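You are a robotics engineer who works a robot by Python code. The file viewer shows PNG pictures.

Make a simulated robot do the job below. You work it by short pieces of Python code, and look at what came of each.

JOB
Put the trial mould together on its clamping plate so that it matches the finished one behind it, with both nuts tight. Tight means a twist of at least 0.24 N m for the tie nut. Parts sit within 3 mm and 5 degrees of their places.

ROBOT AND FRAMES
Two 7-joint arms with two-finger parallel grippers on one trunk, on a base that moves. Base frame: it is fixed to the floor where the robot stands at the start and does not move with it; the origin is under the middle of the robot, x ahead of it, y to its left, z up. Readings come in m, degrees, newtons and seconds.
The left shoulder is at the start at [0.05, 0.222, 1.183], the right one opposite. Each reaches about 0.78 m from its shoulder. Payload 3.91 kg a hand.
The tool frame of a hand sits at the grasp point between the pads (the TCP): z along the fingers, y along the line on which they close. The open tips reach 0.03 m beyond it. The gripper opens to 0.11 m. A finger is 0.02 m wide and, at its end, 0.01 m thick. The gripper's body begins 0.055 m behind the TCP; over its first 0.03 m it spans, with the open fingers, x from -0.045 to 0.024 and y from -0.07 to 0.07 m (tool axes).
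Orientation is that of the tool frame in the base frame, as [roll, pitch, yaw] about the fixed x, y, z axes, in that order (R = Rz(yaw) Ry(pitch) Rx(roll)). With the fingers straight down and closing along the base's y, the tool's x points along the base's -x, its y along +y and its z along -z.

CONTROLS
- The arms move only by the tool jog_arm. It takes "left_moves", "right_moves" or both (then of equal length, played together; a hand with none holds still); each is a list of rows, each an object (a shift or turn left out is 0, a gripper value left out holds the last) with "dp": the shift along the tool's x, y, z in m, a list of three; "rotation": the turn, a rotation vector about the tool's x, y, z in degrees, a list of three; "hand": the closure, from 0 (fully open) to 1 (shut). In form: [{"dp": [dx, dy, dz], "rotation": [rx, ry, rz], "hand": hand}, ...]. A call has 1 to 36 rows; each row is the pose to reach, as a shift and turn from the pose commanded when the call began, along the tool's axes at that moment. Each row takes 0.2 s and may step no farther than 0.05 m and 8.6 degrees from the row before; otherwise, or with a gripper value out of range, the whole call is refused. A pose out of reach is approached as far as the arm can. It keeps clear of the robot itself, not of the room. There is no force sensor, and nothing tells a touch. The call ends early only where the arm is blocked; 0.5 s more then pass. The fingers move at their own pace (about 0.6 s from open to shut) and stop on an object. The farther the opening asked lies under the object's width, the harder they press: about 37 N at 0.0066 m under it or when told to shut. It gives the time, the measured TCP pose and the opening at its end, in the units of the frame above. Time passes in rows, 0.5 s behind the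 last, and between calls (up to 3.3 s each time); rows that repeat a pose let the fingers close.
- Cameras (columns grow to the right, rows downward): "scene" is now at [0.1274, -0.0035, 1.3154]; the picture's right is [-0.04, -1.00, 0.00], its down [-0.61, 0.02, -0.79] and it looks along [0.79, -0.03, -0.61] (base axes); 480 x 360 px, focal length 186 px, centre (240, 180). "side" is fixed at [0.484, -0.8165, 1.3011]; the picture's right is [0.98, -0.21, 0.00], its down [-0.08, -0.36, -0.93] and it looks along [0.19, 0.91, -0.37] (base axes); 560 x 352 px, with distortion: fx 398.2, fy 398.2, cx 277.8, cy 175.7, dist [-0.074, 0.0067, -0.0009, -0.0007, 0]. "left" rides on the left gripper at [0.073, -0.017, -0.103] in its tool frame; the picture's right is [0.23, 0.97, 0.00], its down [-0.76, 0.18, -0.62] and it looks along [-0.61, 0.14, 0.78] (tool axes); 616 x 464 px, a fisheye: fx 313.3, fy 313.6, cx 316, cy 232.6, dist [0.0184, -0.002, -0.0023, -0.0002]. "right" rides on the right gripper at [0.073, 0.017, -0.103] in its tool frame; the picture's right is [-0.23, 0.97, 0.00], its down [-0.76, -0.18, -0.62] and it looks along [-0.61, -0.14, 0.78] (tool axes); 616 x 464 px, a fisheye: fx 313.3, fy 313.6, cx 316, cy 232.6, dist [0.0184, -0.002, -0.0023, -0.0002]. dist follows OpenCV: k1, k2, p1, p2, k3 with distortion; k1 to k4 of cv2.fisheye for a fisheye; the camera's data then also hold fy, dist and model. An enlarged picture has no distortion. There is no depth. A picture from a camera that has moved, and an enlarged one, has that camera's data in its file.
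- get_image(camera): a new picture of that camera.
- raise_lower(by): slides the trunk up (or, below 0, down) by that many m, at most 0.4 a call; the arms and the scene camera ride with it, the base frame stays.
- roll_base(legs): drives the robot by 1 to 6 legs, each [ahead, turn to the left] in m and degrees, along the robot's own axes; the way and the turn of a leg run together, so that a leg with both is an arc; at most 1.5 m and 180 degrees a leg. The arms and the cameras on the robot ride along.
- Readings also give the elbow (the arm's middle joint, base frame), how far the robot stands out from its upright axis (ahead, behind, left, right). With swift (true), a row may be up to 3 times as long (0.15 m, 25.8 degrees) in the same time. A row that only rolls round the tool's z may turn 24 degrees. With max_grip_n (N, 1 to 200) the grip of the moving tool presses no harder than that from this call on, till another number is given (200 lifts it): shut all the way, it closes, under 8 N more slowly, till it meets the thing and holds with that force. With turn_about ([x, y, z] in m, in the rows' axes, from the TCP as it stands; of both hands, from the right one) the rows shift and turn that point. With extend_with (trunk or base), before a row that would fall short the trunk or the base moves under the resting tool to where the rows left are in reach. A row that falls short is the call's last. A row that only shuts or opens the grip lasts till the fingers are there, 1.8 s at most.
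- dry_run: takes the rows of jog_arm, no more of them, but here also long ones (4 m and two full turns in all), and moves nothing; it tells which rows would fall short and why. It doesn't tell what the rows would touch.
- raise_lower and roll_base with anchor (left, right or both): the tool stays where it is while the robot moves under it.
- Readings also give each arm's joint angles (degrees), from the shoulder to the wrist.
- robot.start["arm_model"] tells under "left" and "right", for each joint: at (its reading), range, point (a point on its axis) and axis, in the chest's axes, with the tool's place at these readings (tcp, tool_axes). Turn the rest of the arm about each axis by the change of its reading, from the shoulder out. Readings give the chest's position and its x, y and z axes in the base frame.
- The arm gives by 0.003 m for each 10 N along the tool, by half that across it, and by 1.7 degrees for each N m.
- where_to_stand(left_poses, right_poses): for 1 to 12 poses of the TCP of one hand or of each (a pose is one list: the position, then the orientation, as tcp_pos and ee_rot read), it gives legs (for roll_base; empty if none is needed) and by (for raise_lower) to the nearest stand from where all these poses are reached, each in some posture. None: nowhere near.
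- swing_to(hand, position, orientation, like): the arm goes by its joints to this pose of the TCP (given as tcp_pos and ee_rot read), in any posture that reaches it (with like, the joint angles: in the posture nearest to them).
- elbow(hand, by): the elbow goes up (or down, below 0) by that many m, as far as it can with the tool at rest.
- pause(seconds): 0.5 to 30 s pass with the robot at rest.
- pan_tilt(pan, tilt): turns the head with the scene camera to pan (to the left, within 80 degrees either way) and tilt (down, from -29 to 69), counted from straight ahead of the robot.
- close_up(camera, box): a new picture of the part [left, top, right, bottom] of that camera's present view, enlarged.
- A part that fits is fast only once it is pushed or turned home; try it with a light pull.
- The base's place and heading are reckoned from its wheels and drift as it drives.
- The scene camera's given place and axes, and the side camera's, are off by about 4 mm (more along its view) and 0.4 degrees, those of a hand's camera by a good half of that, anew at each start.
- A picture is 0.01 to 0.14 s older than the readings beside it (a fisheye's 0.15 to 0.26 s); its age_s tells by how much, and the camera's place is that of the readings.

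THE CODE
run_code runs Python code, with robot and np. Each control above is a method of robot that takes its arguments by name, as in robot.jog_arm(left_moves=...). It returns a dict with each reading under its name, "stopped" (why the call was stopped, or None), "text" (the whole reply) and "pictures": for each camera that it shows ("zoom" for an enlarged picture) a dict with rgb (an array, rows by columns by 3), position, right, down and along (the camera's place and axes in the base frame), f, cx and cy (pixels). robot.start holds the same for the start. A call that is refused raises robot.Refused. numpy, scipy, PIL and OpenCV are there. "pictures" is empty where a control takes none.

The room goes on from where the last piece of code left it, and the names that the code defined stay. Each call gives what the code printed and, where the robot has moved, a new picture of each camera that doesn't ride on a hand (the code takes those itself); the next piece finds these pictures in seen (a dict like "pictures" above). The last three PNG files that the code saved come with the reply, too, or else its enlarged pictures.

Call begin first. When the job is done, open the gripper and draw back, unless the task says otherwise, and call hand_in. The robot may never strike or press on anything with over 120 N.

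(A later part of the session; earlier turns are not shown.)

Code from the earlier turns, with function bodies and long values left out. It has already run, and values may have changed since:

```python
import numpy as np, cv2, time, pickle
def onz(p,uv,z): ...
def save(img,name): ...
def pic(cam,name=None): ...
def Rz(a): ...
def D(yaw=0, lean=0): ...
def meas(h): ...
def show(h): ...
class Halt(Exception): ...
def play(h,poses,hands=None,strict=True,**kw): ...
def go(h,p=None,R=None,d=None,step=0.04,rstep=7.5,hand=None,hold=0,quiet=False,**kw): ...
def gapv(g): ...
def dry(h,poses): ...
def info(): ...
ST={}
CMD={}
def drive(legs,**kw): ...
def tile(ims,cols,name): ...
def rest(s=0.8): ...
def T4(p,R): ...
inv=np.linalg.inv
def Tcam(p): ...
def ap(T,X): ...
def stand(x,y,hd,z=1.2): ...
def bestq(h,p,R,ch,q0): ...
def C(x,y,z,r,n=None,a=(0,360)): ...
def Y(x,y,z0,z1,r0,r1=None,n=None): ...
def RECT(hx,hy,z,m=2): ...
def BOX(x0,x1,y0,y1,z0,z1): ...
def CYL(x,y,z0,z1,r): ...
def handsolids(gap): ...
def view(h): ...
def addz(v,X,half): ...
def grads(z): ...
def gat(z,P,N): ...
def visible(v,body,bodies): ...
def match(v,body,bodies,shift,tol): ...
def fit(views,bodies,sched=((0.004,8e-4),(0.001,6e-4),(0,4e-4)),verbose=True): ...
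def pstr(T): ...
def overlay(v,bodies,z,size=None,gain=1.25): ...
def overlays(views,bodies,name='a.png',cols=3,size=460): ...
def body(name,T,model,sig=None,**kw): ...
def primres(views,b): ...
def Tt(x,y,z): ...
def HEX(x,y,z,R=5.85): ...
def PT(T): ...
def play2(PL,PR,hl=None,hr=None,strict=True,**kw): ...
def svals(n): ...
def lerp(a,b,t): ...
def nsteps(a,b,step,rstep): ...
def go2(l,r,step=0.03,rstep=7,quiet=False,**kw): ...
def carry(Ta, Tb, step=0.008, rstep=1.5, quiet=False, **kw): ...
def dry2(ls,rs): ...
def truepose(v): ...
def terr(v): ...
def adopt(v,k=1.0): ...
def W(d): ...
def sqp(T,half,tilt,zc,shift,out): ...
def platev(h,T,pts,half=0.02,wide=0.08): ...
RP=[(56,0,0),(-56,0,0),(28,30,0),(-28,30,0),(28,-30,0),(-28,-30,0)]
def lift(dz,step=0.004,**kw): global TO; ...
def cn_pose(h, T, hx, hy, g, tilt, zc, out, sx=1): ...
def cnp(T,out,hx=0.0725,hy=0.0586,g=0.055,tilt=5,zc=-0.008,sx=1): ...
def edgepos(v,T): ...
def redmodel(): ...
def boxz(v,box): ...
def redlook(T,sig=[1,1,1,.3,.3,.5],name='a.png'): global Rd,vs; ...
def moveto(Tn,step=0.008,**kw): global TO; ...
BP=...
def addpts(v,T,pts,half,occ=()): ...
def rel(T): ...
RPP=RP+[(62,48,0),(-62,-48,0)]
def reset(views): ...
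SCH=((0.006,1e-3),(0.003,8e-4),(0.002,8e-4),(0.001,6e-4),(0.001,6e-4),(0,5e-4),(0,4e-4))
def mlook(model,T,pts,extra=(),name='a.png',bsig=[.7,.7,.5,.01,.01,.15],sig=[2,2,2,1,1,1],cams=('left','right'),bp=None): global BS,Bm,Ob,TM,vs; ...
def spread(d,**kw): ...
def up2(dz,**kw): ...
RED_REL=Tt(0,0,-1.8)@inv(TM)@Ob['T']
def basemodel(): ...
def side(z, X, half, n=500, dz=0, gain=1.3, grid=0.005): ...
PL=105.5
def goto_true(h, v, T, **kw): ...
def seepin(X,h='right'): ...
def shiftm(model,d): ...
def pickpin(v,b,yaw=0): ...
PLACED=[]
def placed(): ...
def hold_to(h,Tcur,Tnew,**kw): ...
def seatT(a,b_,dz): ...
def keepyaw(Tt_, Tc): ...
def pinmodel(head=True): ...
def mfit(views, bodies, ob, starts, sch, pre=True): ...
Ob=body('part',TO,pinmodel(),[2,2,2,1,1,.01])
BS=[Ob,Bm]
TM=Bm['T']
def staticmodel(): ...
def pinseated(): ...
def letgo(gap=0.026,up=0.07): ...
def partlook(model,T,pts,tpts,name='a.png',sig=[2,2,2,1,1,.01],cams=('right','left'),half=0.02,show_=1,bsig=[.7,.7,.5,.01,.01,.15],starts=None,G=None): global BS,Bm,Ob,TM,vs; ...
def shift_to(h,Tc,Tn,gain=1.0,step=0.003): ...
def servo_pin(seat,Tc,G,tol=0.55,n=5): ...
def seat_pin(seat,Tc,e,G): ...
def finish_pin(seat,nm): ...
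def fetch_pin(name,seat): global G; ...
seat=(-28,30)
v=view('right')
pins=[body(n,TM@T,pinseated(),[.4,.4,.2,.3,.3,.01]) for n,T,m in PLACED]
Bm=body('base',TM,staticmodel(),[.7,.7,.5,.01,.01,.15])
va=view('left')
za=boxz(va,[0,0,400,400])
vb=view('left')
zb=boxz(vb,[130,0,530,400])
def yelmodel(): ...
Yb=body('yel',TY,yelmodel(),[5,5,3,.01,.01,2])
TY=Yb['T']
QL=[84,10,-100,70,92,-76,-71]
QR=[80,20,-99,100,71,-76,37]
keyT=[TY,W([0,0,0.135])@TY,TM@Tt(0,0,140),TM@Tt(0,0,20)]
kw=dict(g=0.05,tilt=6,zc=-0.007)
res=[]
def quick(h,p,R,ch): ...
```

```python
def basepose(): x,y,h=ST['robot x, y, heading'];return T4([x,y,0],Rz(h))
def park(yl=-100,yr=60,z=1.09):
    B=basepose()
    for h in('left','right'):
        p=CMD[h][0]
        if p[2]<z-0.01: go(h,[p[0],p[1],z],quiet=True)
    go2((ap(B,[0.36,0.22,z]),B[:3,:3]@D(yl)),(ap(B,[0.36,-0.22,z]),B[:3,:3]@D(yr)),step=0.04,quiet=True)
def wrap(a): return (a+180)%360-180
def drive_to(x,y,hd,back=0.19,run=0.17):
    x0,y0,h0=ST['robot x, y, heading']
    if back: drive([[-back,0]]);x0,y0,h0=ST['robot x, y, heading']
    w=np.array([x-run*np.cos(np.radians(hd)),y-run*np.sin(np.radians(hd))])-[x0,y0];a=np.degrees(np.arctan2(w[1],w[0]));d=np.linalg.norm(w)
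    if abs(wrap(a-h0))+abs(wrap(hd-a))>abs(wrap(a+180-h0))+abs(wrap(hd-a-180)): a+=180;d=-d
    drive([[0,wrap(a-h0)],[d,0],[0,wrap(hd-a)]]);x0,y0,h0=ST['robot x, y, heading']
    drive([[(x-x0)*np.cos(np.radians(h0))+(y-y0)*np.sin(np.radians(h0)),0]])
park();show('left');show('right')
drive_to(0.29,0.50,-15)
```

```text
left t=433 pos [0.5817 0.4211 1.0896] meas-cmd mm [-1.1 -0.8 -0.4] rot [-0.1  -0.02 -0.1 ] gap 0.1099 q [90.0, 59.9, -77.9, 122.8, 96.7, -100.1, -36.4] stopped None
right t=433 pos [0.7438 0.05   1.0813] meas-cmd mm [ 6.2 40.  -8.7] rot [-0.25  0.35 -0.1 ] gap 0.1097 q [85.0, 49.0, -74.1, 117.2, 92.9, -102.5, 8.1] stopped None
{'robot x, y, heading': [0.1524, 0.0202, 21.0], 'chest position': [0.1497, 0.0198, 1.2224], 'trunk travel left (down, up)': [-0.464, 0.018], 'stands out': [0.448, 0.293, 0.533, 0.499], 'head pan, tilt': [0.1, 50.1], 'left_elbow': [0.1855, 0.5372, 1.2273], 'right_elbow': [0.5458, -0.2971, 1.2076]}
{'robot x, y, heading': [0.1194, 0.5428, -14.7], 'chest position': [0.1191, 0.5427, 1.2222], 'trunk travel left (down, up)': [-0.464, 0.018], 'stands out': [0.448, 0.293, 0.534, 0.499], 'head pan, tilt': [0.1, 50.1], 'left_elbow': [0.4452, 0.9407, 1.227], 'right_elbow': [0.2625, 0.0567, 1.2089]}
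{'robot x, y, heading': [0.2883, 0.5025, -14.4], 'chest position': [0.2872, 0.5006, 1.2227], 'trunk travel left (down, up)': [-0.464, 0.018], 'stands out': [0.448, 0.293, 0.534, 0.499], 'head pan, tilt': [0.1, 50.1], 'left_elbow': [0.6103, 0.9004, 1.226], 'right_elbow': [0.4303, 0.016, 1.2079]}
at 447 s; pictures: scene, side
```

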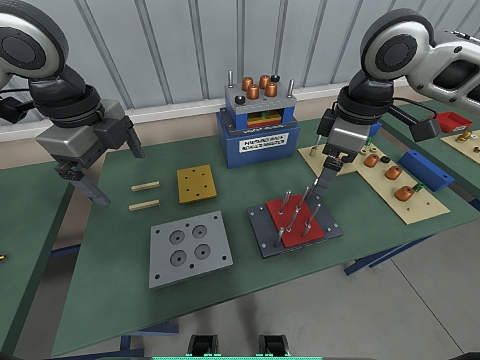

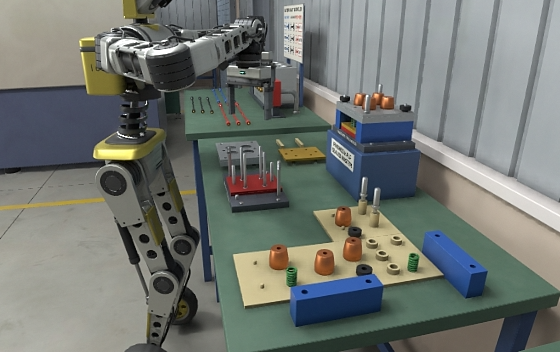

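```python
print(ap(inv(basepose()),meas('right')[0]),ap(inv(basepose()),meas('left')[0]))
_play,_play2=play,play2
def chk(hs,r):
    for h in hs:
        e=np.linalg.norm(meas(h)[0]-CMD[h][0])
        if e>0.012:
            print('LAG',h,round(e*1e3,1),[l for l in r['text'].split('\n') if not any(l.startswith(k) for k in('left_','right_','time','trunk','robot x','stands','chest','head'))]);rest(1.0);e=np.linalg.norm(meas(h)[0]-CMD[h][0])
            if e>0.012: raise Halt('%s is %.0f mm off'%(h,e*1e3))
def play(h,*a,**k): r=_play(h,*a,**k);chk([h],r);return r
def play2(*a,**k): r=_play2(*a,**k);chk(['left','right'],r);return r
print(dry('right',[(ap(TM,[-0.03,0,0.2]),D(40))]))
go('right',ap(TM,[-0.03,0,0.2]),D(40));rest()
def reloc(h='right',name='a.png',wide=0.13):
    global TM,TY
    v=view(h);addz(v,ap(TM,[0,0,0.04]),wide)
    Bm=body('base',TM,staticmodel(),[20,20,.5,.01,.01,3]);pl=placed()
    import io,contextlib
    with contextlib.redirect_stdout(io.StringIO()):
        fit([v],[Bm],((0.025,1.5e-3),(0.012,1e-3))+SCH[:3]);addpts(v,Bm['T'],BP+RP,0.022);dT=Bm['T']@inv(TM)
        fit([v],[Bm]+[dict(b,T=dT@b['T']) for b in pl],SCH[2:])
    dT=Bm['T']@inv(TM);print('base',pstr(Bm['T']),Bm['q'],'moved',np.round((Bm['T']-TM)[:3,3]*1e3,1));TM=Bm['T']
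    if name: save(overlay(v,[Bm],v['zs'][0]),name)
    dT[2]=[0,0,1,0];dT[:2,2]=0;return v,dT
v,dT=reloc();TY=dT@TY
```

```text
[ 0.3803 -0.1843  1.0813] [0.3577 0.2208 1.0891]
every row is in reach
right t=448 pos [0.6027 0.2504 1.0379] meas-cmd mm [ 0.1 -0.8 -1.7] rot [-0.18  0.37  0.3 ] gap 0.1097 q [79.9, 47.1, -77.3, 120.6, 86.9, -98.3, 18.0] stopped None
base pos [618.42 248.38 837.77] rot [-0.01 -0.02  1.15] (566, 709) moved [-14.2  -3.4  -1.8]
at 449 s; pictures: scene, side, a.png
```

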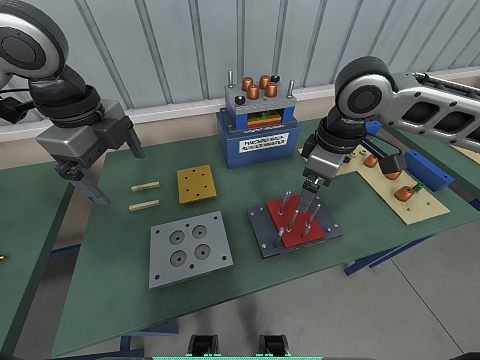

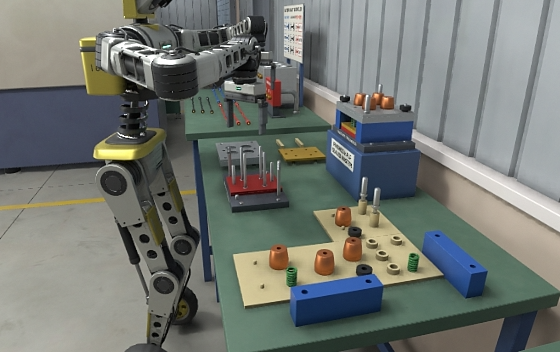

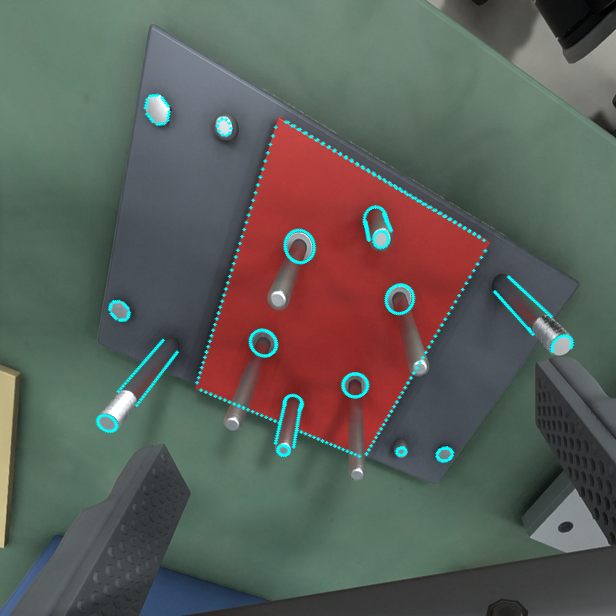

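```python
kw=dict(g=0.044,tilt=10,zc=-0.010)
seq=[cnp(W([0,0,0.19])@TY,0.02,**kw),cnp(W([0,0,0.05])@TY,0.008,**kw),cnp(TY,-0.005,**kw),cnp(W([0,0,0.135])@TY,-0.005,**kw),cnp(TM@Tt(0,0,140),-0.005,**kw),cnp(TM@Tt(0,0,25),-0.005,**kw)]
t=dry2([s[0] for s in seq],[s[1] for s in seq]);print(t)
if t.startswith('every'):
    go('right',[CMD['right'][0][0],CMD['right'][0][1],1.06],quiet=True)
    go2(*seq[0],hl=gapv(0.044),hr=gapv(0.044),quiet=True);go2(*seq[1]);rest();info()
    vs=[platev(h,TY,RP,wide=0.1) for h in('left','right')]
    Yb=body('yel',TY,yelmodel(),[6,6,1,0.01,0.01,2]);fit(vs,[Yb],((0.01,1e-3),)+SCH)
    for v in vs: print(v['h'],terr(v))
    tile([v['b']['rgb'] for v in vs]+[overlay(v,[Yb],v['zs'][-1])[:464] for v in vs],2,'a.png')
```

```text
every row is in reach
left t=455 pos [0.9076 0.5726 0.9133] meas-cmd mm [ 1.1 -0.   0.2] rot [ 0.07  0.07 -0.06] gap 0.0442 q [74.9, 22.8, -82.7, 40.0, 89.8, -82.7, -103.8] stopped None
right t=455 pos [0.7617 0.4527 0.9141] meas-cmd mm [0.8 0.  0.9] rot [-0.    0.14 -0.23] gap 0.0438 q [71.4, 2.4, -87.4, 70.8, 70.4, -75.8, 8.5] stopped None
{'robot x, y, heading': [0.2888, 0.5023, -14.4], 'chest position': [0.2869, 0.4989, 1.2228], 'trunk travel left (down, up)': [-0.464, 0.018], 'stands out': [0.652, 0.293, 0.379, 0.293], 'head pan, tilt': [0.1, 50.1], 'left_elbow': [0.6798, 0.729, 1.15], 'right_elbow': [0.5538, 0.2079, 1.1307]}
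  view left shift [-0.8 -0.6 -0.2] rot 0.18 {'yel': '165/229'}
  view right shift [0.8 0.6 0.7] rot 0.10 {'yel': '152/154'}
  body yel pos [833.89 513.15 844.21] rot [ 0.  -0.   1.2] sd [0.5  0.5  0.47 0.01 0.01 0.08]
left (array([-0.3,  0.1,  0.2]), array([-0.07,  0.17, -0.13]))
right (array([0.8, 1.8, 1.2]), array([ 0.06,  0.01, -0.12]))
at 456 s; pictures: scene, side, a.png
```

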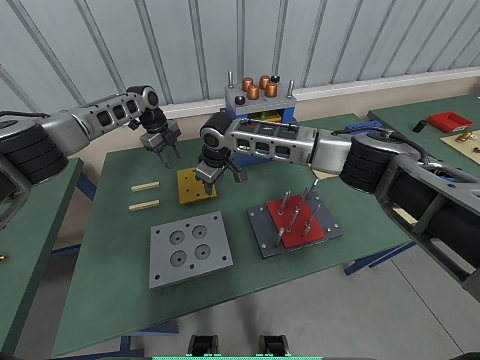

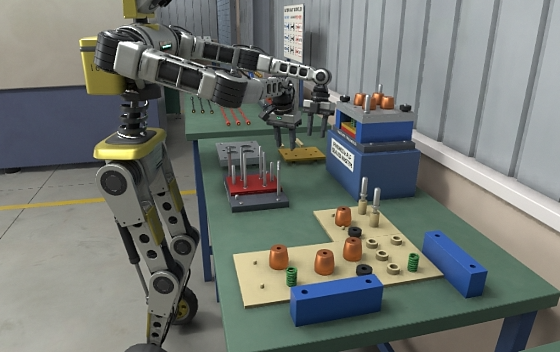

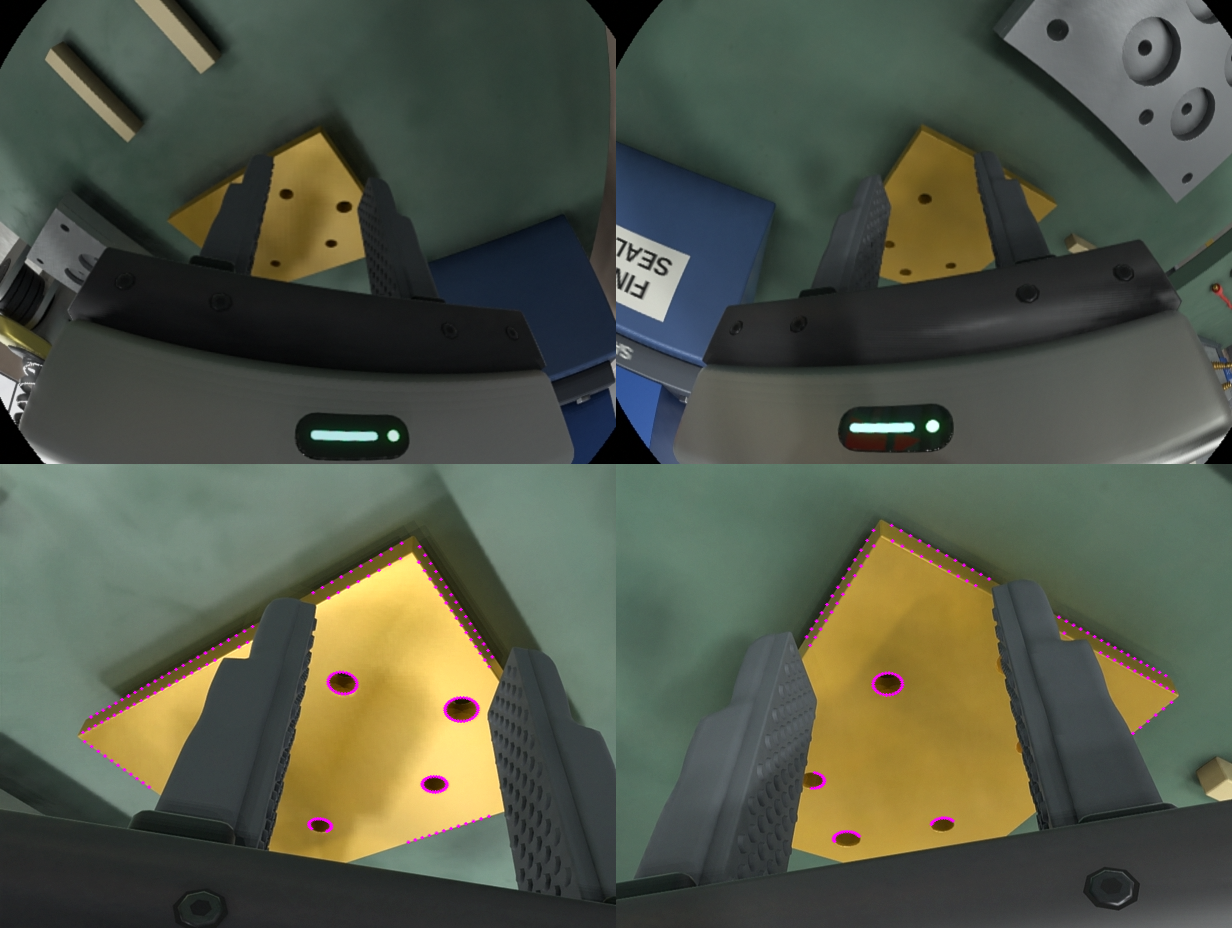

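```python
TY=Yb['T']
for v in vs: adopt(v,0.7)
def plook(model,T,pts,sig=[1,1,1,.3,.3,.5],name='a.png'):
    global vs,Ob
    vs=[platev(h,T,pts,half=0.022,wide=0) for h in('left','right')]
    for v in vs: boxz(v,[195,70,435,310])
    Ob=body('part',T,model,sig);fit(vs,[Ob],SCH)
    for v in vs: print(v['h'],terr(v),edgepos(v,Ob['T']))
    if name: tile([overlay(v,[Ob],v['zs'][-1]) for v in vs],2,name)
go2(*cnp(W([0,0,0.016])@TY,0.006,**kw),step=0.015,quiet=True)
go2(*cnp(TY,0.006,**kw),step=0.005,quiet=True);rest()
plook(yelmodel(),TY,RPP,[.5,.5,.5,.01,.01,.2],None)
go2(*cnp(TY,-0.0052,**kw),step=0.0015,quiet=True);rest()
plook(yelmodel(),TY,RPP,[2,2,.5,.2,.2,1],None);TO=Ob['T'].copy()
lift(0.007,0.0015,quiet=True);rest(1.5)
plook(yelmodel(),W([0,0,-0.001])@TO,RPP,[2,2,3,1,1,1])
```

```text
view left shift [-1.8 -1.  -0.5] rot 0.12 {'part': '89/106'}
  view right shift [1.9 1.6 0.4] rot 0.13 {'part': '60/66'}
  body part pos [833.82 512.86 844.31] rot [ 0.   -0.    1.17] sd [0.36 0.36 0.37 0.01 0.01 0.09]
left (array([-0. ,  0. ,  0.1]), array([-0.03,  0.13,  0.3 ])) [[77.5, 31.4, -10.0], [46.0, 62.5, -10.0]]
right (array([ 0.9, -1. , -0.4]), array([ 0.14, -0.07, -0.25])) [[-76.1, -31.9, -10.4], [-45.3, -62.9, -10.4]]
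  view left shift [-1.3 -1.3 -0.9] rot 0.21 {'part': '84/99'}
  view right shift [1.3 1.3 0. ] rot 0.23 {'part': '67/71'}
  body part pos [833.66 512.88 844.64] rot [0.21 0.04 1.45] sd [0.51 0.51 0.37 0.11 0.12 0.1 ]
left (array([2.2, 2.7, 0.7]), array([ 0.25, -0.42,  1.06])) [[71.8, 27.0, -9.9], [40.0, 57.9, -10.1]]
right (array([-1.9, -2.5, -1.7]), array([-0.29,  0.55,  0.04])) [[-70.6, -26.2, -12.1], [-39.4, -57.8, -12.1]]
  view left shift [-1.3 -1.1 -0.5] rot 0.20 {'part': '86/99'}
  view right shift [1.2 1.1 0.5] rot 0.26 {'part': '67/71'}
  body part pos [834.81 513.5  850.44] rot [ 0.56 -0.16  1.47] sd [0.52 0.52 0.55 0.14 0.15 0.1 ]
left (array([ 3.1,  2.8, -0.4]), array([ 0.38, -0.47,  1.01])) [[71.6, 26.4, -10.2], [39.6, 57.6, -10.4]]
right (array([-0.7, -1.8, -3.3]), array([-0.34,  0.49,  0.  ])) [[-70.6, -26.2, -12.2], [-39.3, -57.8, -12.1]]
at 467 s; pictures: scene, side, a.png
```

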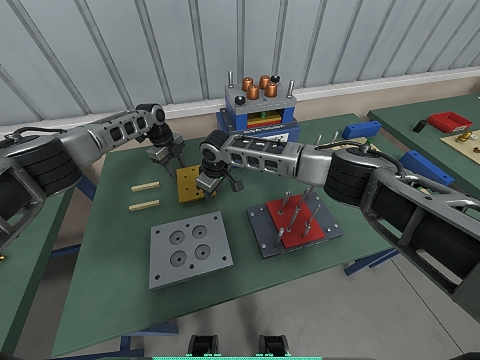

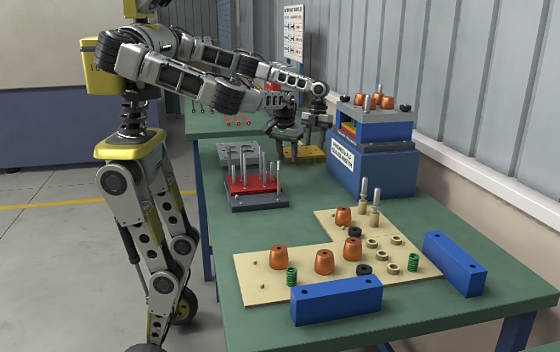

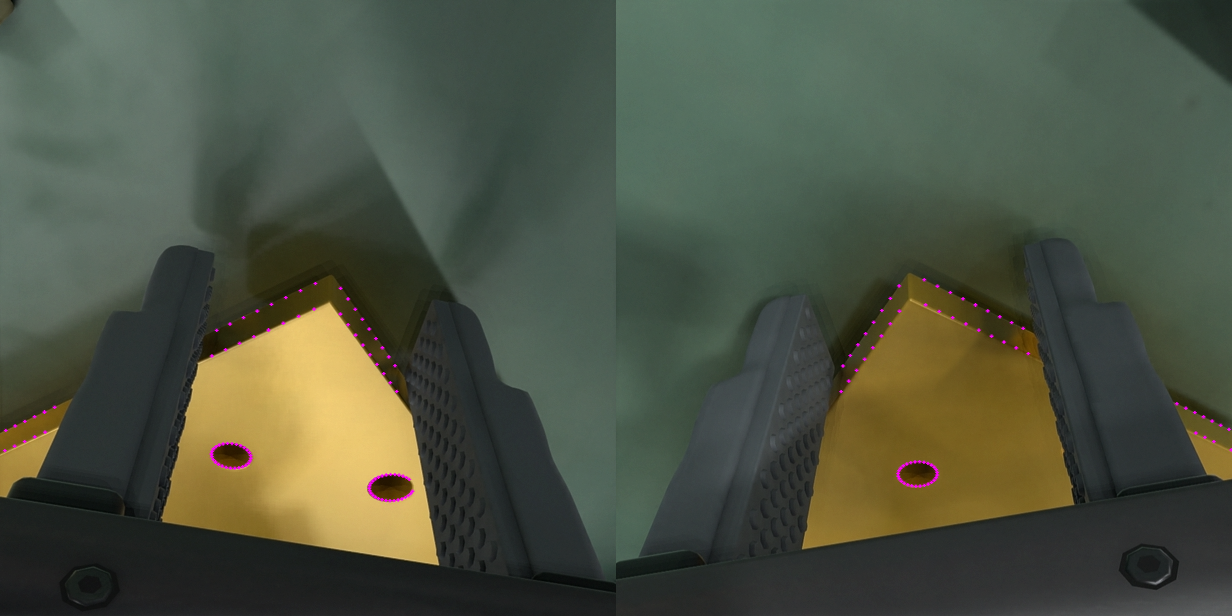

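```python
TO=Ob['T'].copy()
def carry_dry(Ts):
    G={h:inv(TO)@T4(*CMD[h]) for h in CMD};return dry2([PT(T@G['left']) for T in Ts],[PT(T@G['right']) for T in Ts])
path=[T4([0.825,0.513,0.98],TM[:3,:3]),T4([0.72,0.46,0.98],TM[:3,:3]),TM@Tt(0,0,142)]
t=carry_dry(path+[TM@Tt(0,0,25)]);print(t);assert t.startswith('every')
moveto(path[0],quiet=True);rest(0.5)
plook(yelmodel(),TO,RPP,[2,2,2,1,1,1],None)
assert all(abs(e[2]+11)<2.5 for v in vs for e in edgepos(v,Ob['T']))
TO=Ob['T'].copy()
moveto(path[1],quiet=True);moveto(path[2]);rest();info()
tile([pic('left')['rgb'],pic('right')['rgb']],2,'a.png')
```

```text
every row is in reach
  view left shift [-1.2 -0.6 -0.2] rot 0.15 {'part': '83/99'}
  view right shift [1.2 0.7 0.2] rot 0.21 {'part': '65/70'}
  body part pos [825.22 512.21 979.58] rot [ 0.04 -0.2   1.3 ] sd [0.52 0.52 0.54 0.14 0.15 0.1 ]
left (array([ 3.2,  1.9, -0.1]), array([ 0.75, -0.62,  0.88])) [[71.6, 26.2, -9.9], [39.6, 57.7, -10.0]]
right (array([-0.6, -2.9, -3.4]), array([-0.36,  0.65,  0.12])) [[-71.0, -26.3, -11.7], [-39.6, -58.0, -11.7]]
left t=483 pos [0.6854 0.302  0.9969] meas-cmd mm [ 5.3  1.6 -1. ] rot [ 0.77 -0.73  0.6 ] gap 0.0449 q [80.9, 0.7, -84.7, 73.8, 86.7, -85.6, -46.9] stopped None
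right t=483 pos [0.5521 0.194  0.9974] meas-cmd mm [-2.5 -3.7 -2.3] rot [-0.52  0.52  0.13] gap 0.0446 q [73.3, 70.5, -79.9, 132.4, 81.8, -81.0, 1.1] stopped None
{'robot x, y, heading': [0.2888, 0.5023, -14.4], 'chest position': [0.2868, 0.4996, 1.2213], 'trunk travel left (down, up)': [-0.464, 0.018], 'stands out': [0.504, 0.293, 0.293, 0.559], 'head pan, tilt': [0.1, 50.1], 'left_elbow': [0.6692, 0.6132, 1.1763], 'right_elbow': [0.3215, -0.0214, 1.1876]}
at 484 s; pictures: scene, side, a.png
```

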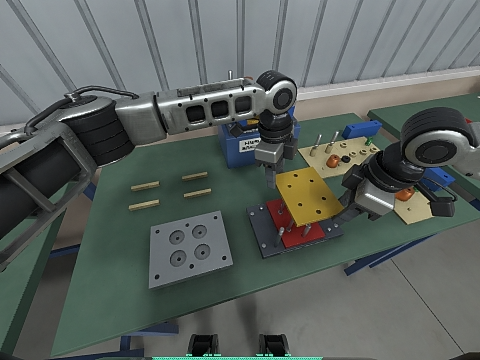

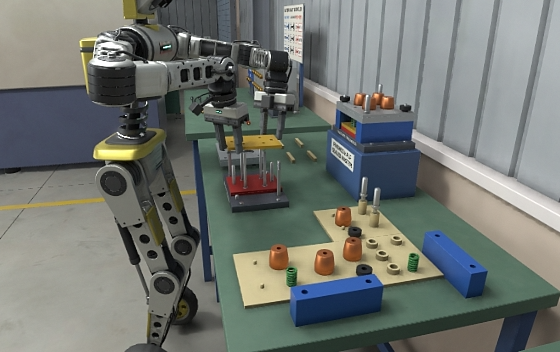

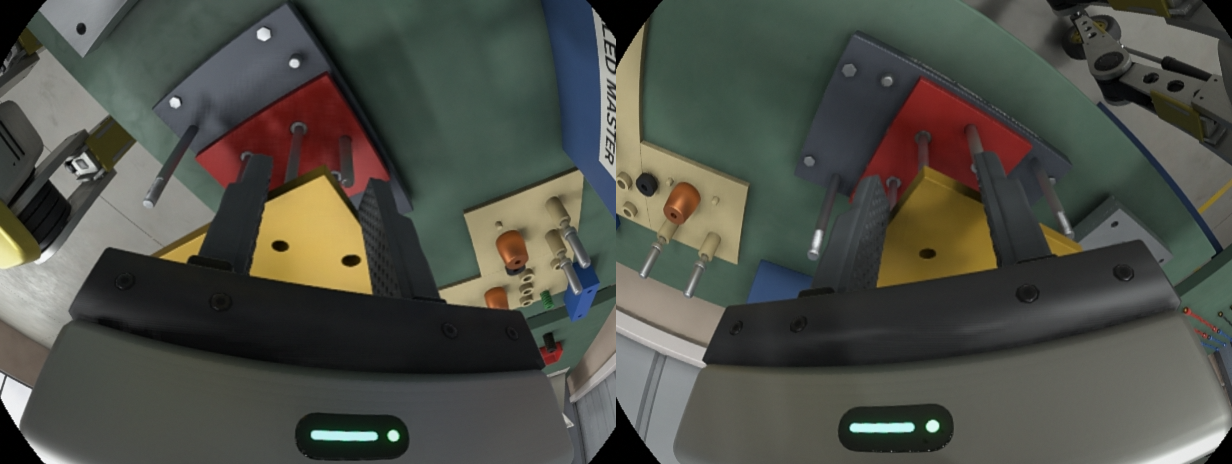

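```python
import io,contextlib
CORR={}
def fview(cam,pts,half):
    v=view(cam)
    for X in pts: addz(v,X,half)
    return v
def mlook(model,T,pts,name='a.png',bsig=[.7,.7,.5,.01,.01,.15],sig=[2,2,2,1,1,1],fixed=('scene','side'),bp=None,extra=None):
    global vs,Ob,Bm,TM,BS
    Ob=body('part',T,model,sig);Bm=body('base',TM,staticmodel(),bsig)
    ex=extra() if extra else placed();BS=[Ob,Bm]+ex;vs=[]
    for h in('left','right'):
        v=view(h);addpts(v,T,pts,0.022);addpts(v,TM,BP+RP[:2]+[(28,30,40),(-28,-30,40)] if bp is None else bp,0.022,[Ob]);boxz(v,[150,10,470,330]);vs.append(v)
    with contextlib.redirect_stdout(io.StringIO()):
        fit(vs,BS,SCH);print_h=rel(Ob['T']) ;hr=pstr(inv(Bm['T'])@Ob['T'])
        for cam in fixed:
            v=fview(cam,[ap(TM,[0,0,0.02]),T[:3,3]],0.09);fx=[dict(b,sig=None) for b in BS]
            if cam in CORR: v['T']=v['T']@CORR[cam]
            fit([v],fx,((0.014,2e-3),(0.006,1.5e-3),(0.003,1e-3),(0.001,8e-4)));CORR[cam]=inv(Tcam(v['b']))@v['T'];v['T0']=v['T'].copy();vs.append(v)
        for v in vs[:2]: v['Tinit']=v['T'].copy()
    fit(vs,BS,SCH[3:])
    TM=Bm['T'];print('hands only',hr);print('IN MOULD',rel(Ob['T']))
    for v in vs[:2]: print(v['h'],terr(v),edgepos(v,Ob['T']))
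    if name: tile([overlay(v,BS,v['zs'][-1],616) for v in vs],2,name)
PINTOPS={'pin1':(27.85,-29.2),'pin2':(-27.55,-29.45),'pin3':(28.0,29.95),'pin4':(-27.7,30.0)}
def pinbodies(): return [body(n,TM@Tt(x,y,7.1),([Y(0,0,8,PL-4,4,n=24),C(0,0,PL,2.1,8)],pinmodel()[1]),None) for n,(x,y) in PINTOPS.items()]
def staticmodel():
    a=basemodel();r=redmodel();r=shiftm((r[0],[BOX(-72.5,72.5,-58.6,58.6,-12,-1.5)]),RED_REL[:3,3]);P=a[0]+r[0];S=a[1]+r[1]
    for n,(x,y) in PINTOPS.items(): P.append(Y(x,y,16,108,4,n=20));S.append(CYL(x,y,7,111,4))
    return P,S
PLACED=[]
moveto(TM@Tt(0,0.3,126),step=0.004,quiet=True);rest()
mlook(yelmodel(),TO,RPP,bsig=[1.5,1.5,1,.01,.01,.3])
```

```text
view left shift [-1.1 -1.1 -0.5] rot 0.33 {'part': '93/110', 'base': '362/446'}
  view right shift [1.1 1.1 0.4] rot 0.34 {'part': '74/79', 'base': '328/436'}
  view scene shift [-0.6 -0.4  0.6] rot 0.07 {'part': '294/366', 'base': '249/407'}
  view side shift [-2.3  4.6  2.4] rot 0.24 {'part': '89/272', 'base': '212/778'}
  body part pos [618.59 248.62 961.96] rot [-1.69  0.84  0.74] sd [0.46 0.46 0.43 0.04 0.04 0.07]
  body base pos [619.39 248.4  839.25] rot [-0.01 -0.02  1.33] sd [0.46 0.46 0.43 0.01 0.01 0.07]
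hands only pos [ -0.55   0.38 122.69] rot [-1.49  0.53 -0.46]
IN MOULD pos [ -0.76   0.22 122.71] rot [-1.69  0.86 -0.58]
left (array([ 4.2,  1.4, -2.9]), array([ 0.7 , -0.79,  0.42])) [[72.2, 26.5, -8.9], [40.3, 58.0, -8.7]]
right (array([-1.7, -3.2, -1.7]), array([-0.72,  0.72,  0.06])) [[-71.9, -27.0, -10.2], [-40.3, -58.5, -10.5]]
at 487 s; pictures: scene, side, a.png
```

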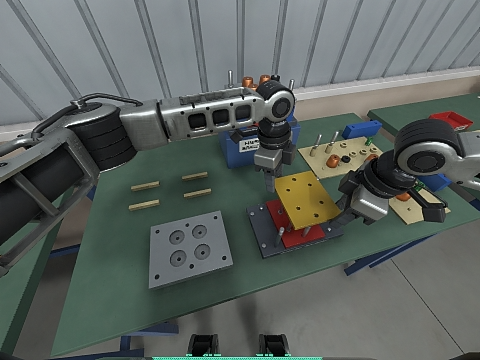

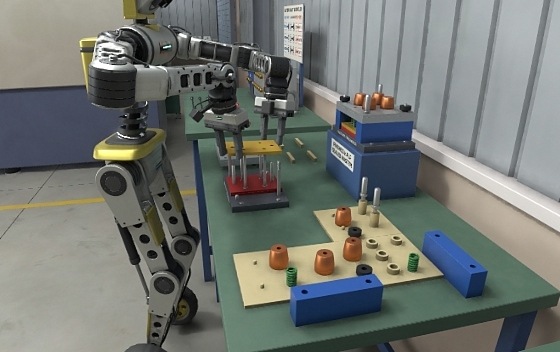

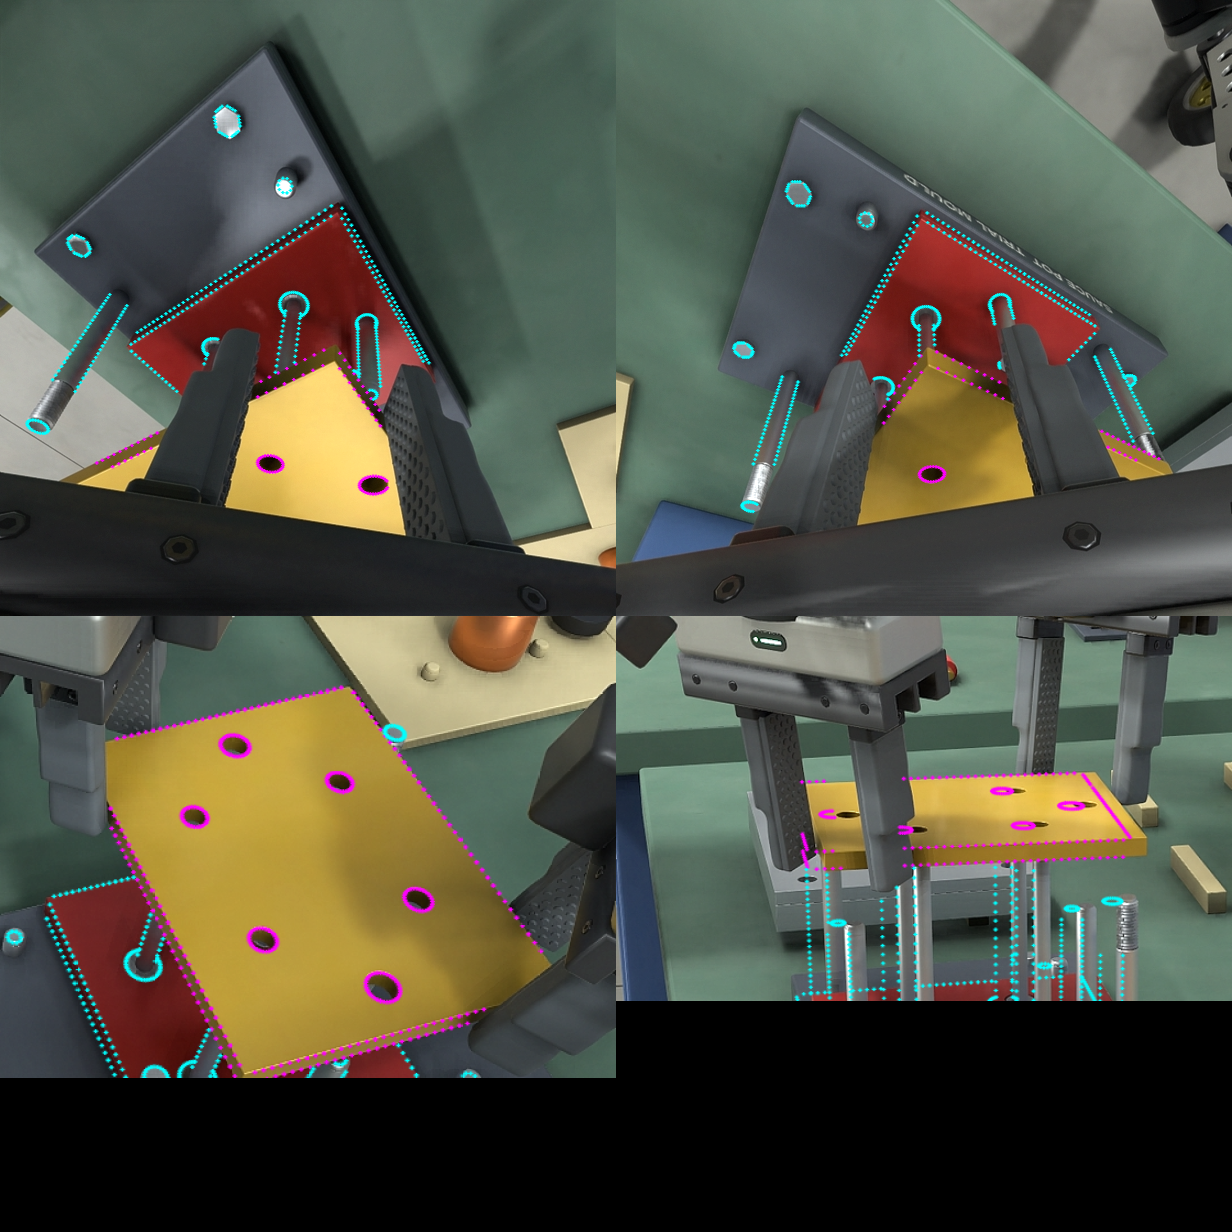

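```python
def lockfixed(cam,bodies,X):
    v=fview(cam,[X],0.14);v['sig']=np.r_[[0.02]*3,[np.radians(0.5)]*3]
    fit([v],[dict(b,sig=None) for b in bodies],((0.03,2e-3),(0.01,2e-3),(0.004,1.5e-3),(0.002,1e-3),(0.001,8e-4)));CORR[cam]=inv(Tcam(v['b']))@v['T'];return v
reset(vs[:3]);fit(vs[:3],BS,SCH[2:],verbose=False);TM=Bm['T'];TO=Ob['T'].copy();print(rel(TO))
v=lockfixed('side',BS,ap(TM,[0,0,0.06]))
moveto(TM@Tt(0.15,0.3,124.5),step=0.002,rstep=0.5,quiet=True);rest()
mlook(yelmodel(),TO,RPP)
```

```text
pos [ -0.81   0.15 122.58] rot [-1.67  0.93 -0.63]
  view side shift [-6.2 -0.2 -0.6] rot 0.78 {'part': '150/273', 'base': '345/808'}
  view left shift [-0.5 -0.8 -0.2] rot 0.19 {'part': '80/110', 'base': '313/432'}
  view right shift [0.5 0.8 0.2] rot 0.19 {'part': '43/78', 'base': '379/473'}
  view scene shift [ 0.3 -1.2 -0.1] rot 0.11 {'part': '305/366', 'base': '277/416'}
  view side shift [ 1.3  1.8 -1.7] rot 0.07 {'part': '177/274', 'base': '424/806'}
  body part pos [619.77 248.62 963.26] rot [0.24 0.18 0.97] sd [0.39 0.4  0.35 0.04 0.04 0.07]
  body base pos [619.62 248.24 839.19] rot [-0.   -0.01  1.33] sd [0.4  0.4  0.35 0.01 0.01 0.06]
hands only pos [  0.34   0.64 124.46] rot [ 0.17 -0.35 -0.16]
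IN MOULD pos [  0.19   0.37 124.07] rot [ 0.25  0.19 -0.36]
left (array([ 5.1,  1.8, -2.4]), array([ 0.84, -0.79,  0.25])) [[72.6, 27.5, -7.8], [40.7, 58.7, -7.8]]
right (array([-1.7, -3.1, -2.1]), array([-0.55,  0.84, -0.06])) [[-72.0, -27.1, -9.9], [-40.3, -58.5, -10.1]]
at 489 s; pictures: scene, side, a.png
```

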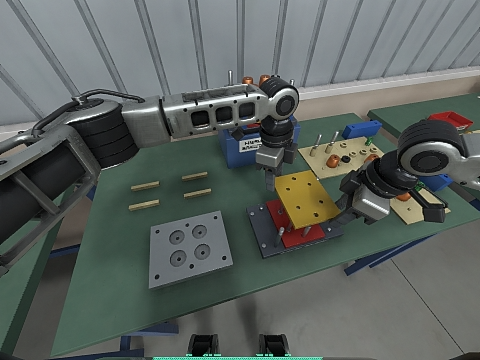

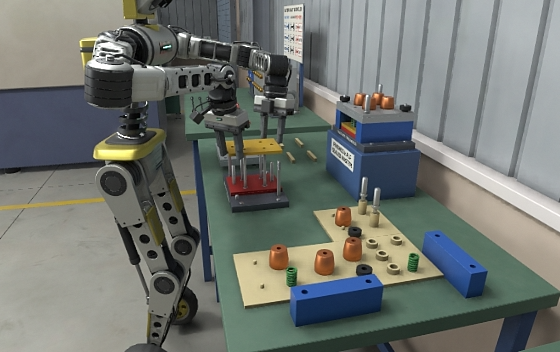

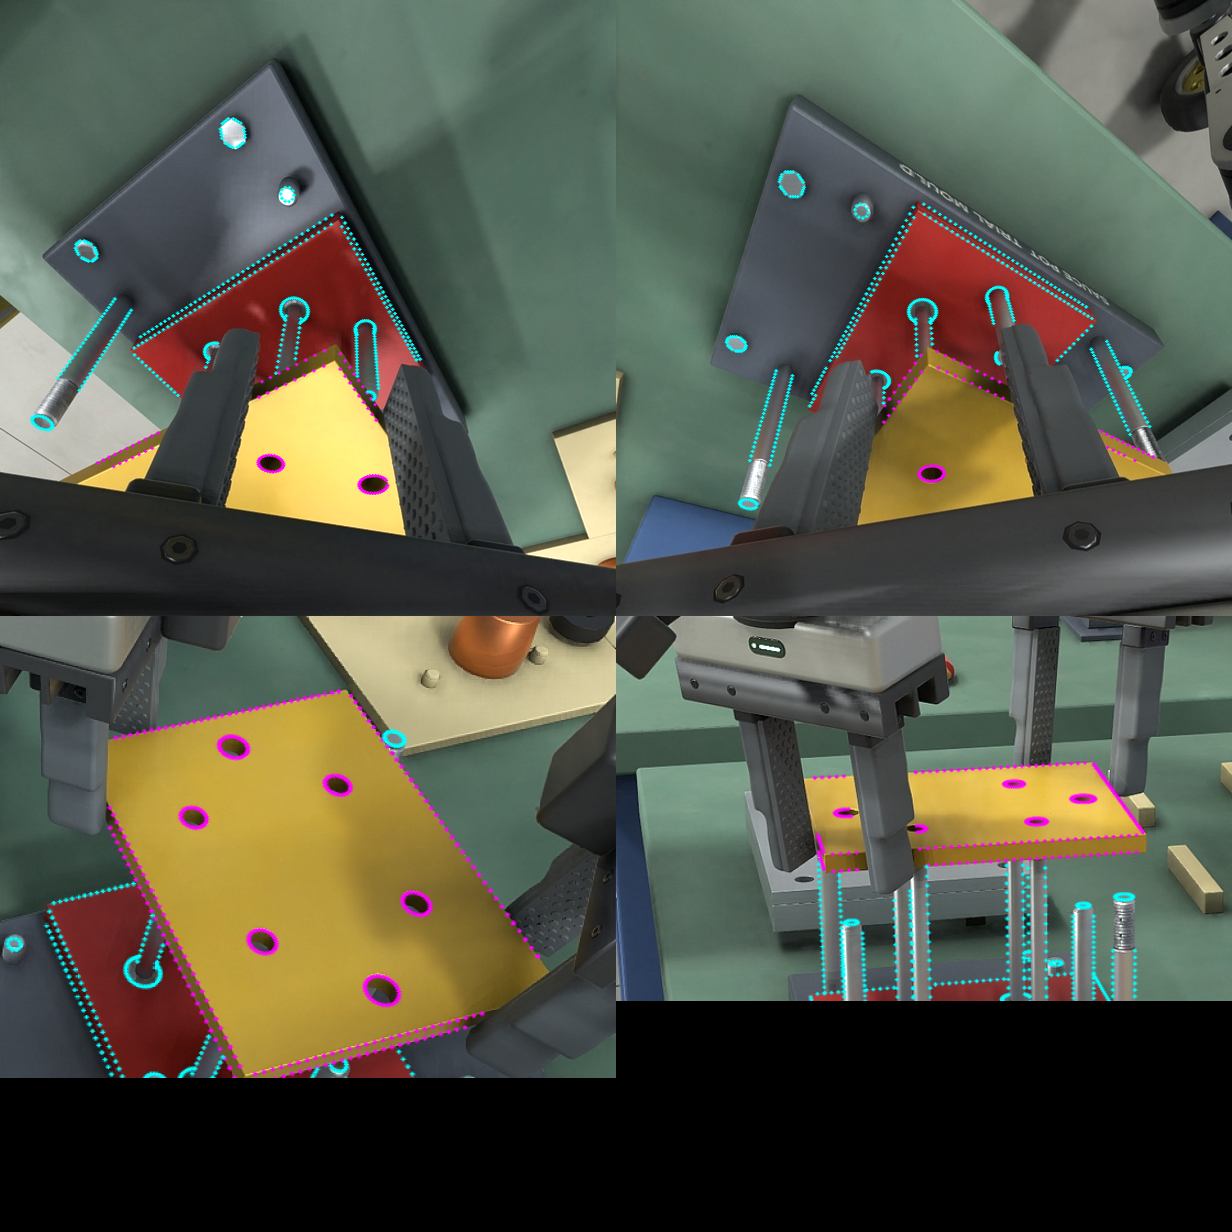

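```python
TO=Ob['T'].copy();moveto(TM@T4([0.00015,0.0003,0.115],Rz(-0.1)),step=0.0015,quiet=True);rest(0.6)
mlook(yelmodel(),W([0,0,0.0005])@TO,RPP)
```

```text
view left shift [-0.4 -0.6 -1.2] rot 0.21 {'part': '77/111', 'base': '321/407'}
  view right shift [0.3 0.4 1. ] rot 0.41 {'part': '41/75', 'base': '355/443'}
  view scene shift [ 0.8 -1.  -0.7] rot 0.10 {'part': '320/367', 'base': '256/383'}
  view side shift [ 0.9  3.4 -3.5] rot 0.10 {'part': '167/273', 'base': '407/782'}
  body part pos [620.2  249.02 953.63] rot [-0.25  0.09  1.05] sd [0.4  0.4  0.35 0.04 0.04 0.07]
  body base pos [619.96 248.12 839.28] rot [ 0.   -0.02  1.26] sd [0.4  0.4  0.35 0.01 0.01 0.06]
hands only pos [  0.39   1.17 114.92] rot [-0.5  -0.34 -0.02]
IN MOULD pos [  0.29   0.9  114.35] rot [-0.25  0.1  -0.21]
left (array([ 5.7,  2.3, -2.9]), array([ 0.52, -0.66,  0.16])) [[72.6, 27.6, -7.4], [40.6, 58.8, -7.4]]
right (array([-1.7, -2.8, -2. ]), array([-0.82,  0.59,  0.15])) [[-72.3, -27.7, -9.7], [-40.5, -58.6, -9.7]]
at 492 s; pictures: scene, side, a.png
```

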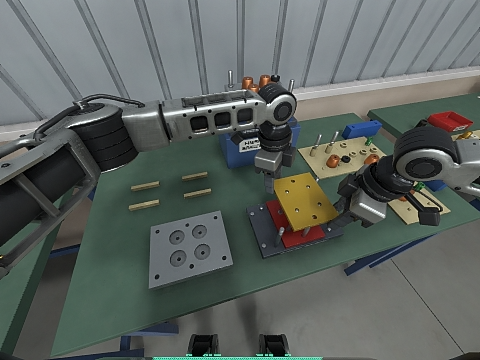

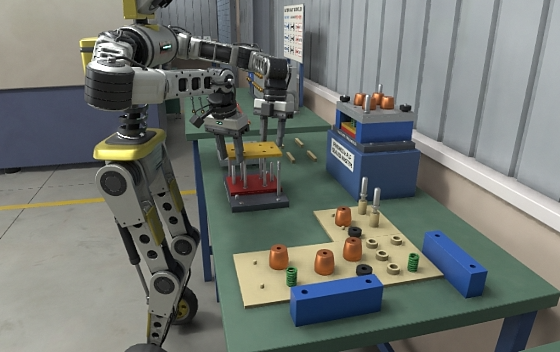

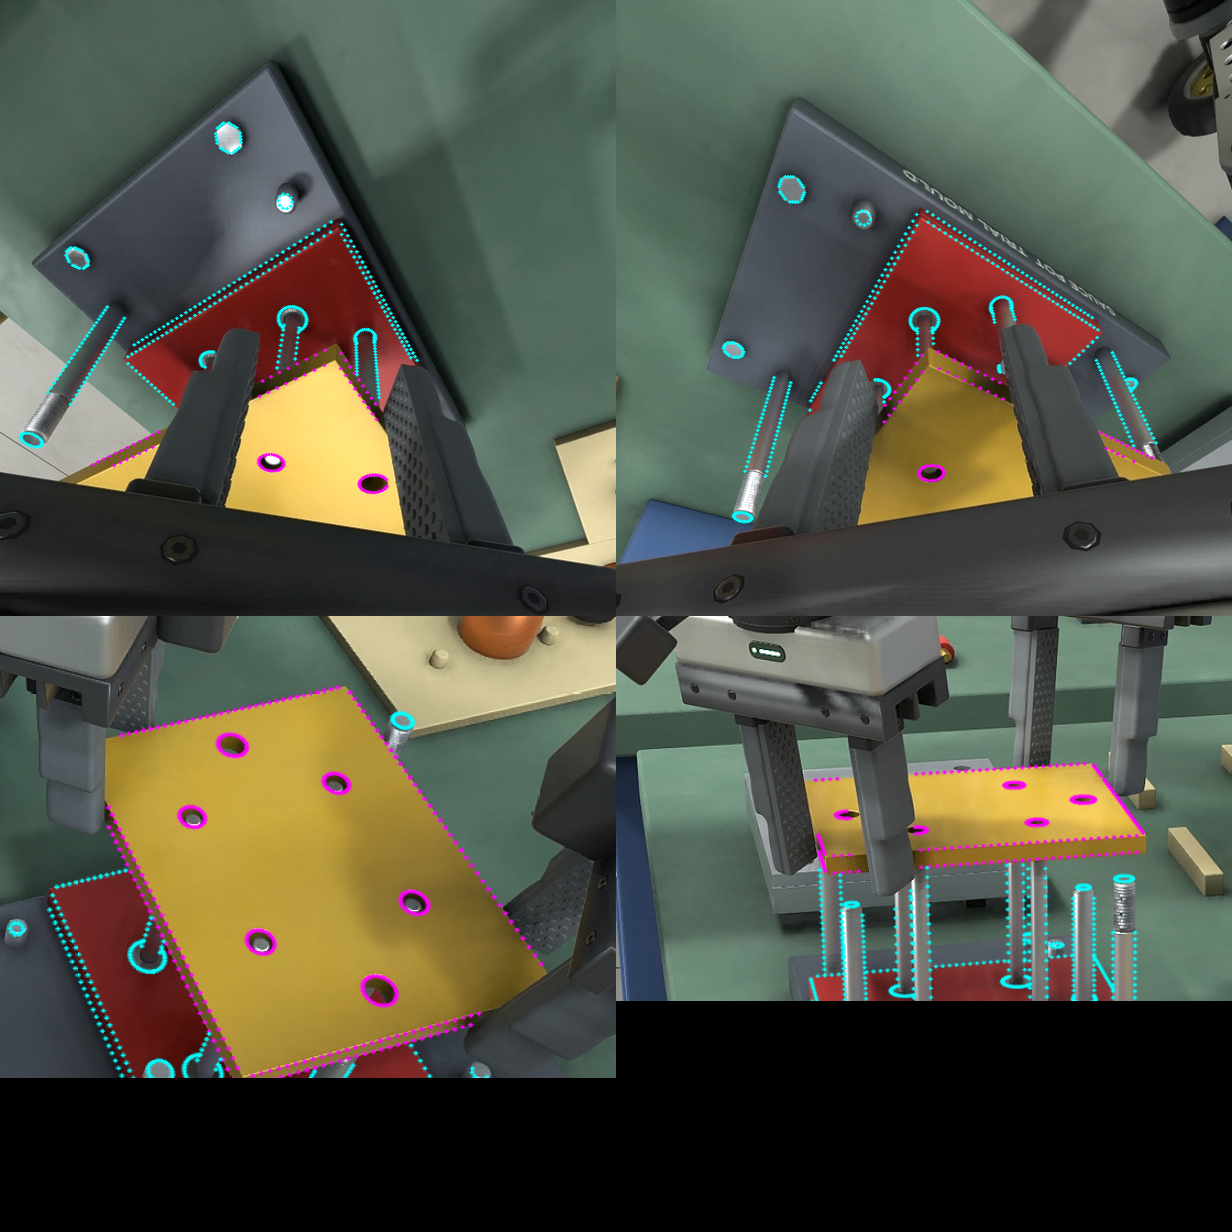

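```python
TO=Ob['T'].copy();moveto(TM@Tt(0,0,82),step=0.004,quiet=True);rest(0.6)
mlook(yelmodel(),TO,RPP,name=None);e=(inv(TM)@Ob['T'])[:3,3]*1e3
if np.hypot(*e[:2])<1.2 and abs(e[2]-82)<2.5:
    TO=Ob['T'].copy();moveto(TM@Tt(0,0,70),step=0.002,quiet=True);rest(0.6);mlook(yelmodel(),TO,RPP)
```

```text
view left shift [-0.6  0.1 -0.1] rot 0.23 {'part': '78/101', 'base': '263/317'}
  view right shift [0.7 0.  0.3] rot 0.33 {'part': '51/70', 'base': '216/278'}
  view scene shift [ 0.4 -0.  -0.7] rot 0.07 {'part': '262/309', 'base': '228/334'}
  view side shift [ 0.9  0.7 -1.5] rot 0.06 {'part': '114/219', 'base': '364/671'}
  body part pos [619.37 247.7  921.88] rot [-0.26  0.36  1.27] sd [0.4  0.4  0.35 0.04 0.04 0.07]
  body base pos [619.9  248.28 839.06] rot [ 0.01 -0.02  1.25] sd [0.4  0.4  0.35 0.01 0.01 0.06]
hands only pos [-0.33 -0.61 82.81] rot [-0.16 -0.04  0.15]
IN MOULD pos [-0.53 -0.56 82.82] rot [-0.27  0.38  0.02]
left (array([ 5.2,  2.1, -2.7]), array([ 0.3 , -0.45,  0.28])) [[72.7, 27.6, -7.2], [40.6, 58.8, -7.2]]
right (array([-2.3, -3.3, -0.8]), array([-0.52,  0.73, -0.11])) [[-72.2, -27.6, -9.5], [-40.7, -58.7, -9.7]]
  view left shift [-0.5 -0.1 -0.6] rot 0.27 {'part': '77/100', 'base': '220/274'}
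  view right shift [0.7 0.1 0.9] rot 0.29 {'part': '51/69', 'base': '196/234'}
  view scene shift [-0.2 -0.1 -0.7] rot 0.02 {'part': '268/309', 'base': '276/366'}
  view side shift [ 0.1  0.8 -1. ] rot 0.02 {'part': '117/216', 'base': '329/628'}
  body part pos [619.35 248.56 908.45] rot [ 0.19 -0.18  1.25] sd [0.4  0.4  0.35 0.04 0.04 0.07]
  body base pos [619.24 248.11 838.72] rot [ 0.01 -0.02  1.24] sd [0.4  0.4  0.35 0.01 0.01 0.06]
hands only pos [ 0.32  0.62 69.83] rot [ 0.22 -0.38  0.11]
IN MOULD pos [ 0.14  0.46 69.73] rot [ 0.18 -0.17  0.01]
left (array([ 4.6,  2.5, -2.8]), array([ 0.2 , -0.79,  0.28])) [[72.7, 27.8, -6.9], [40.7, 58.8, -7.2]]
right (array([-2.7, -2.8, -1.6]), array([-0.79,  1.16, -0.17])) [[-72.2, -27.5, -9.5], [-40.7, -58.6, -9.7]]
at 498 s; pictures: scene, side, a.png
```

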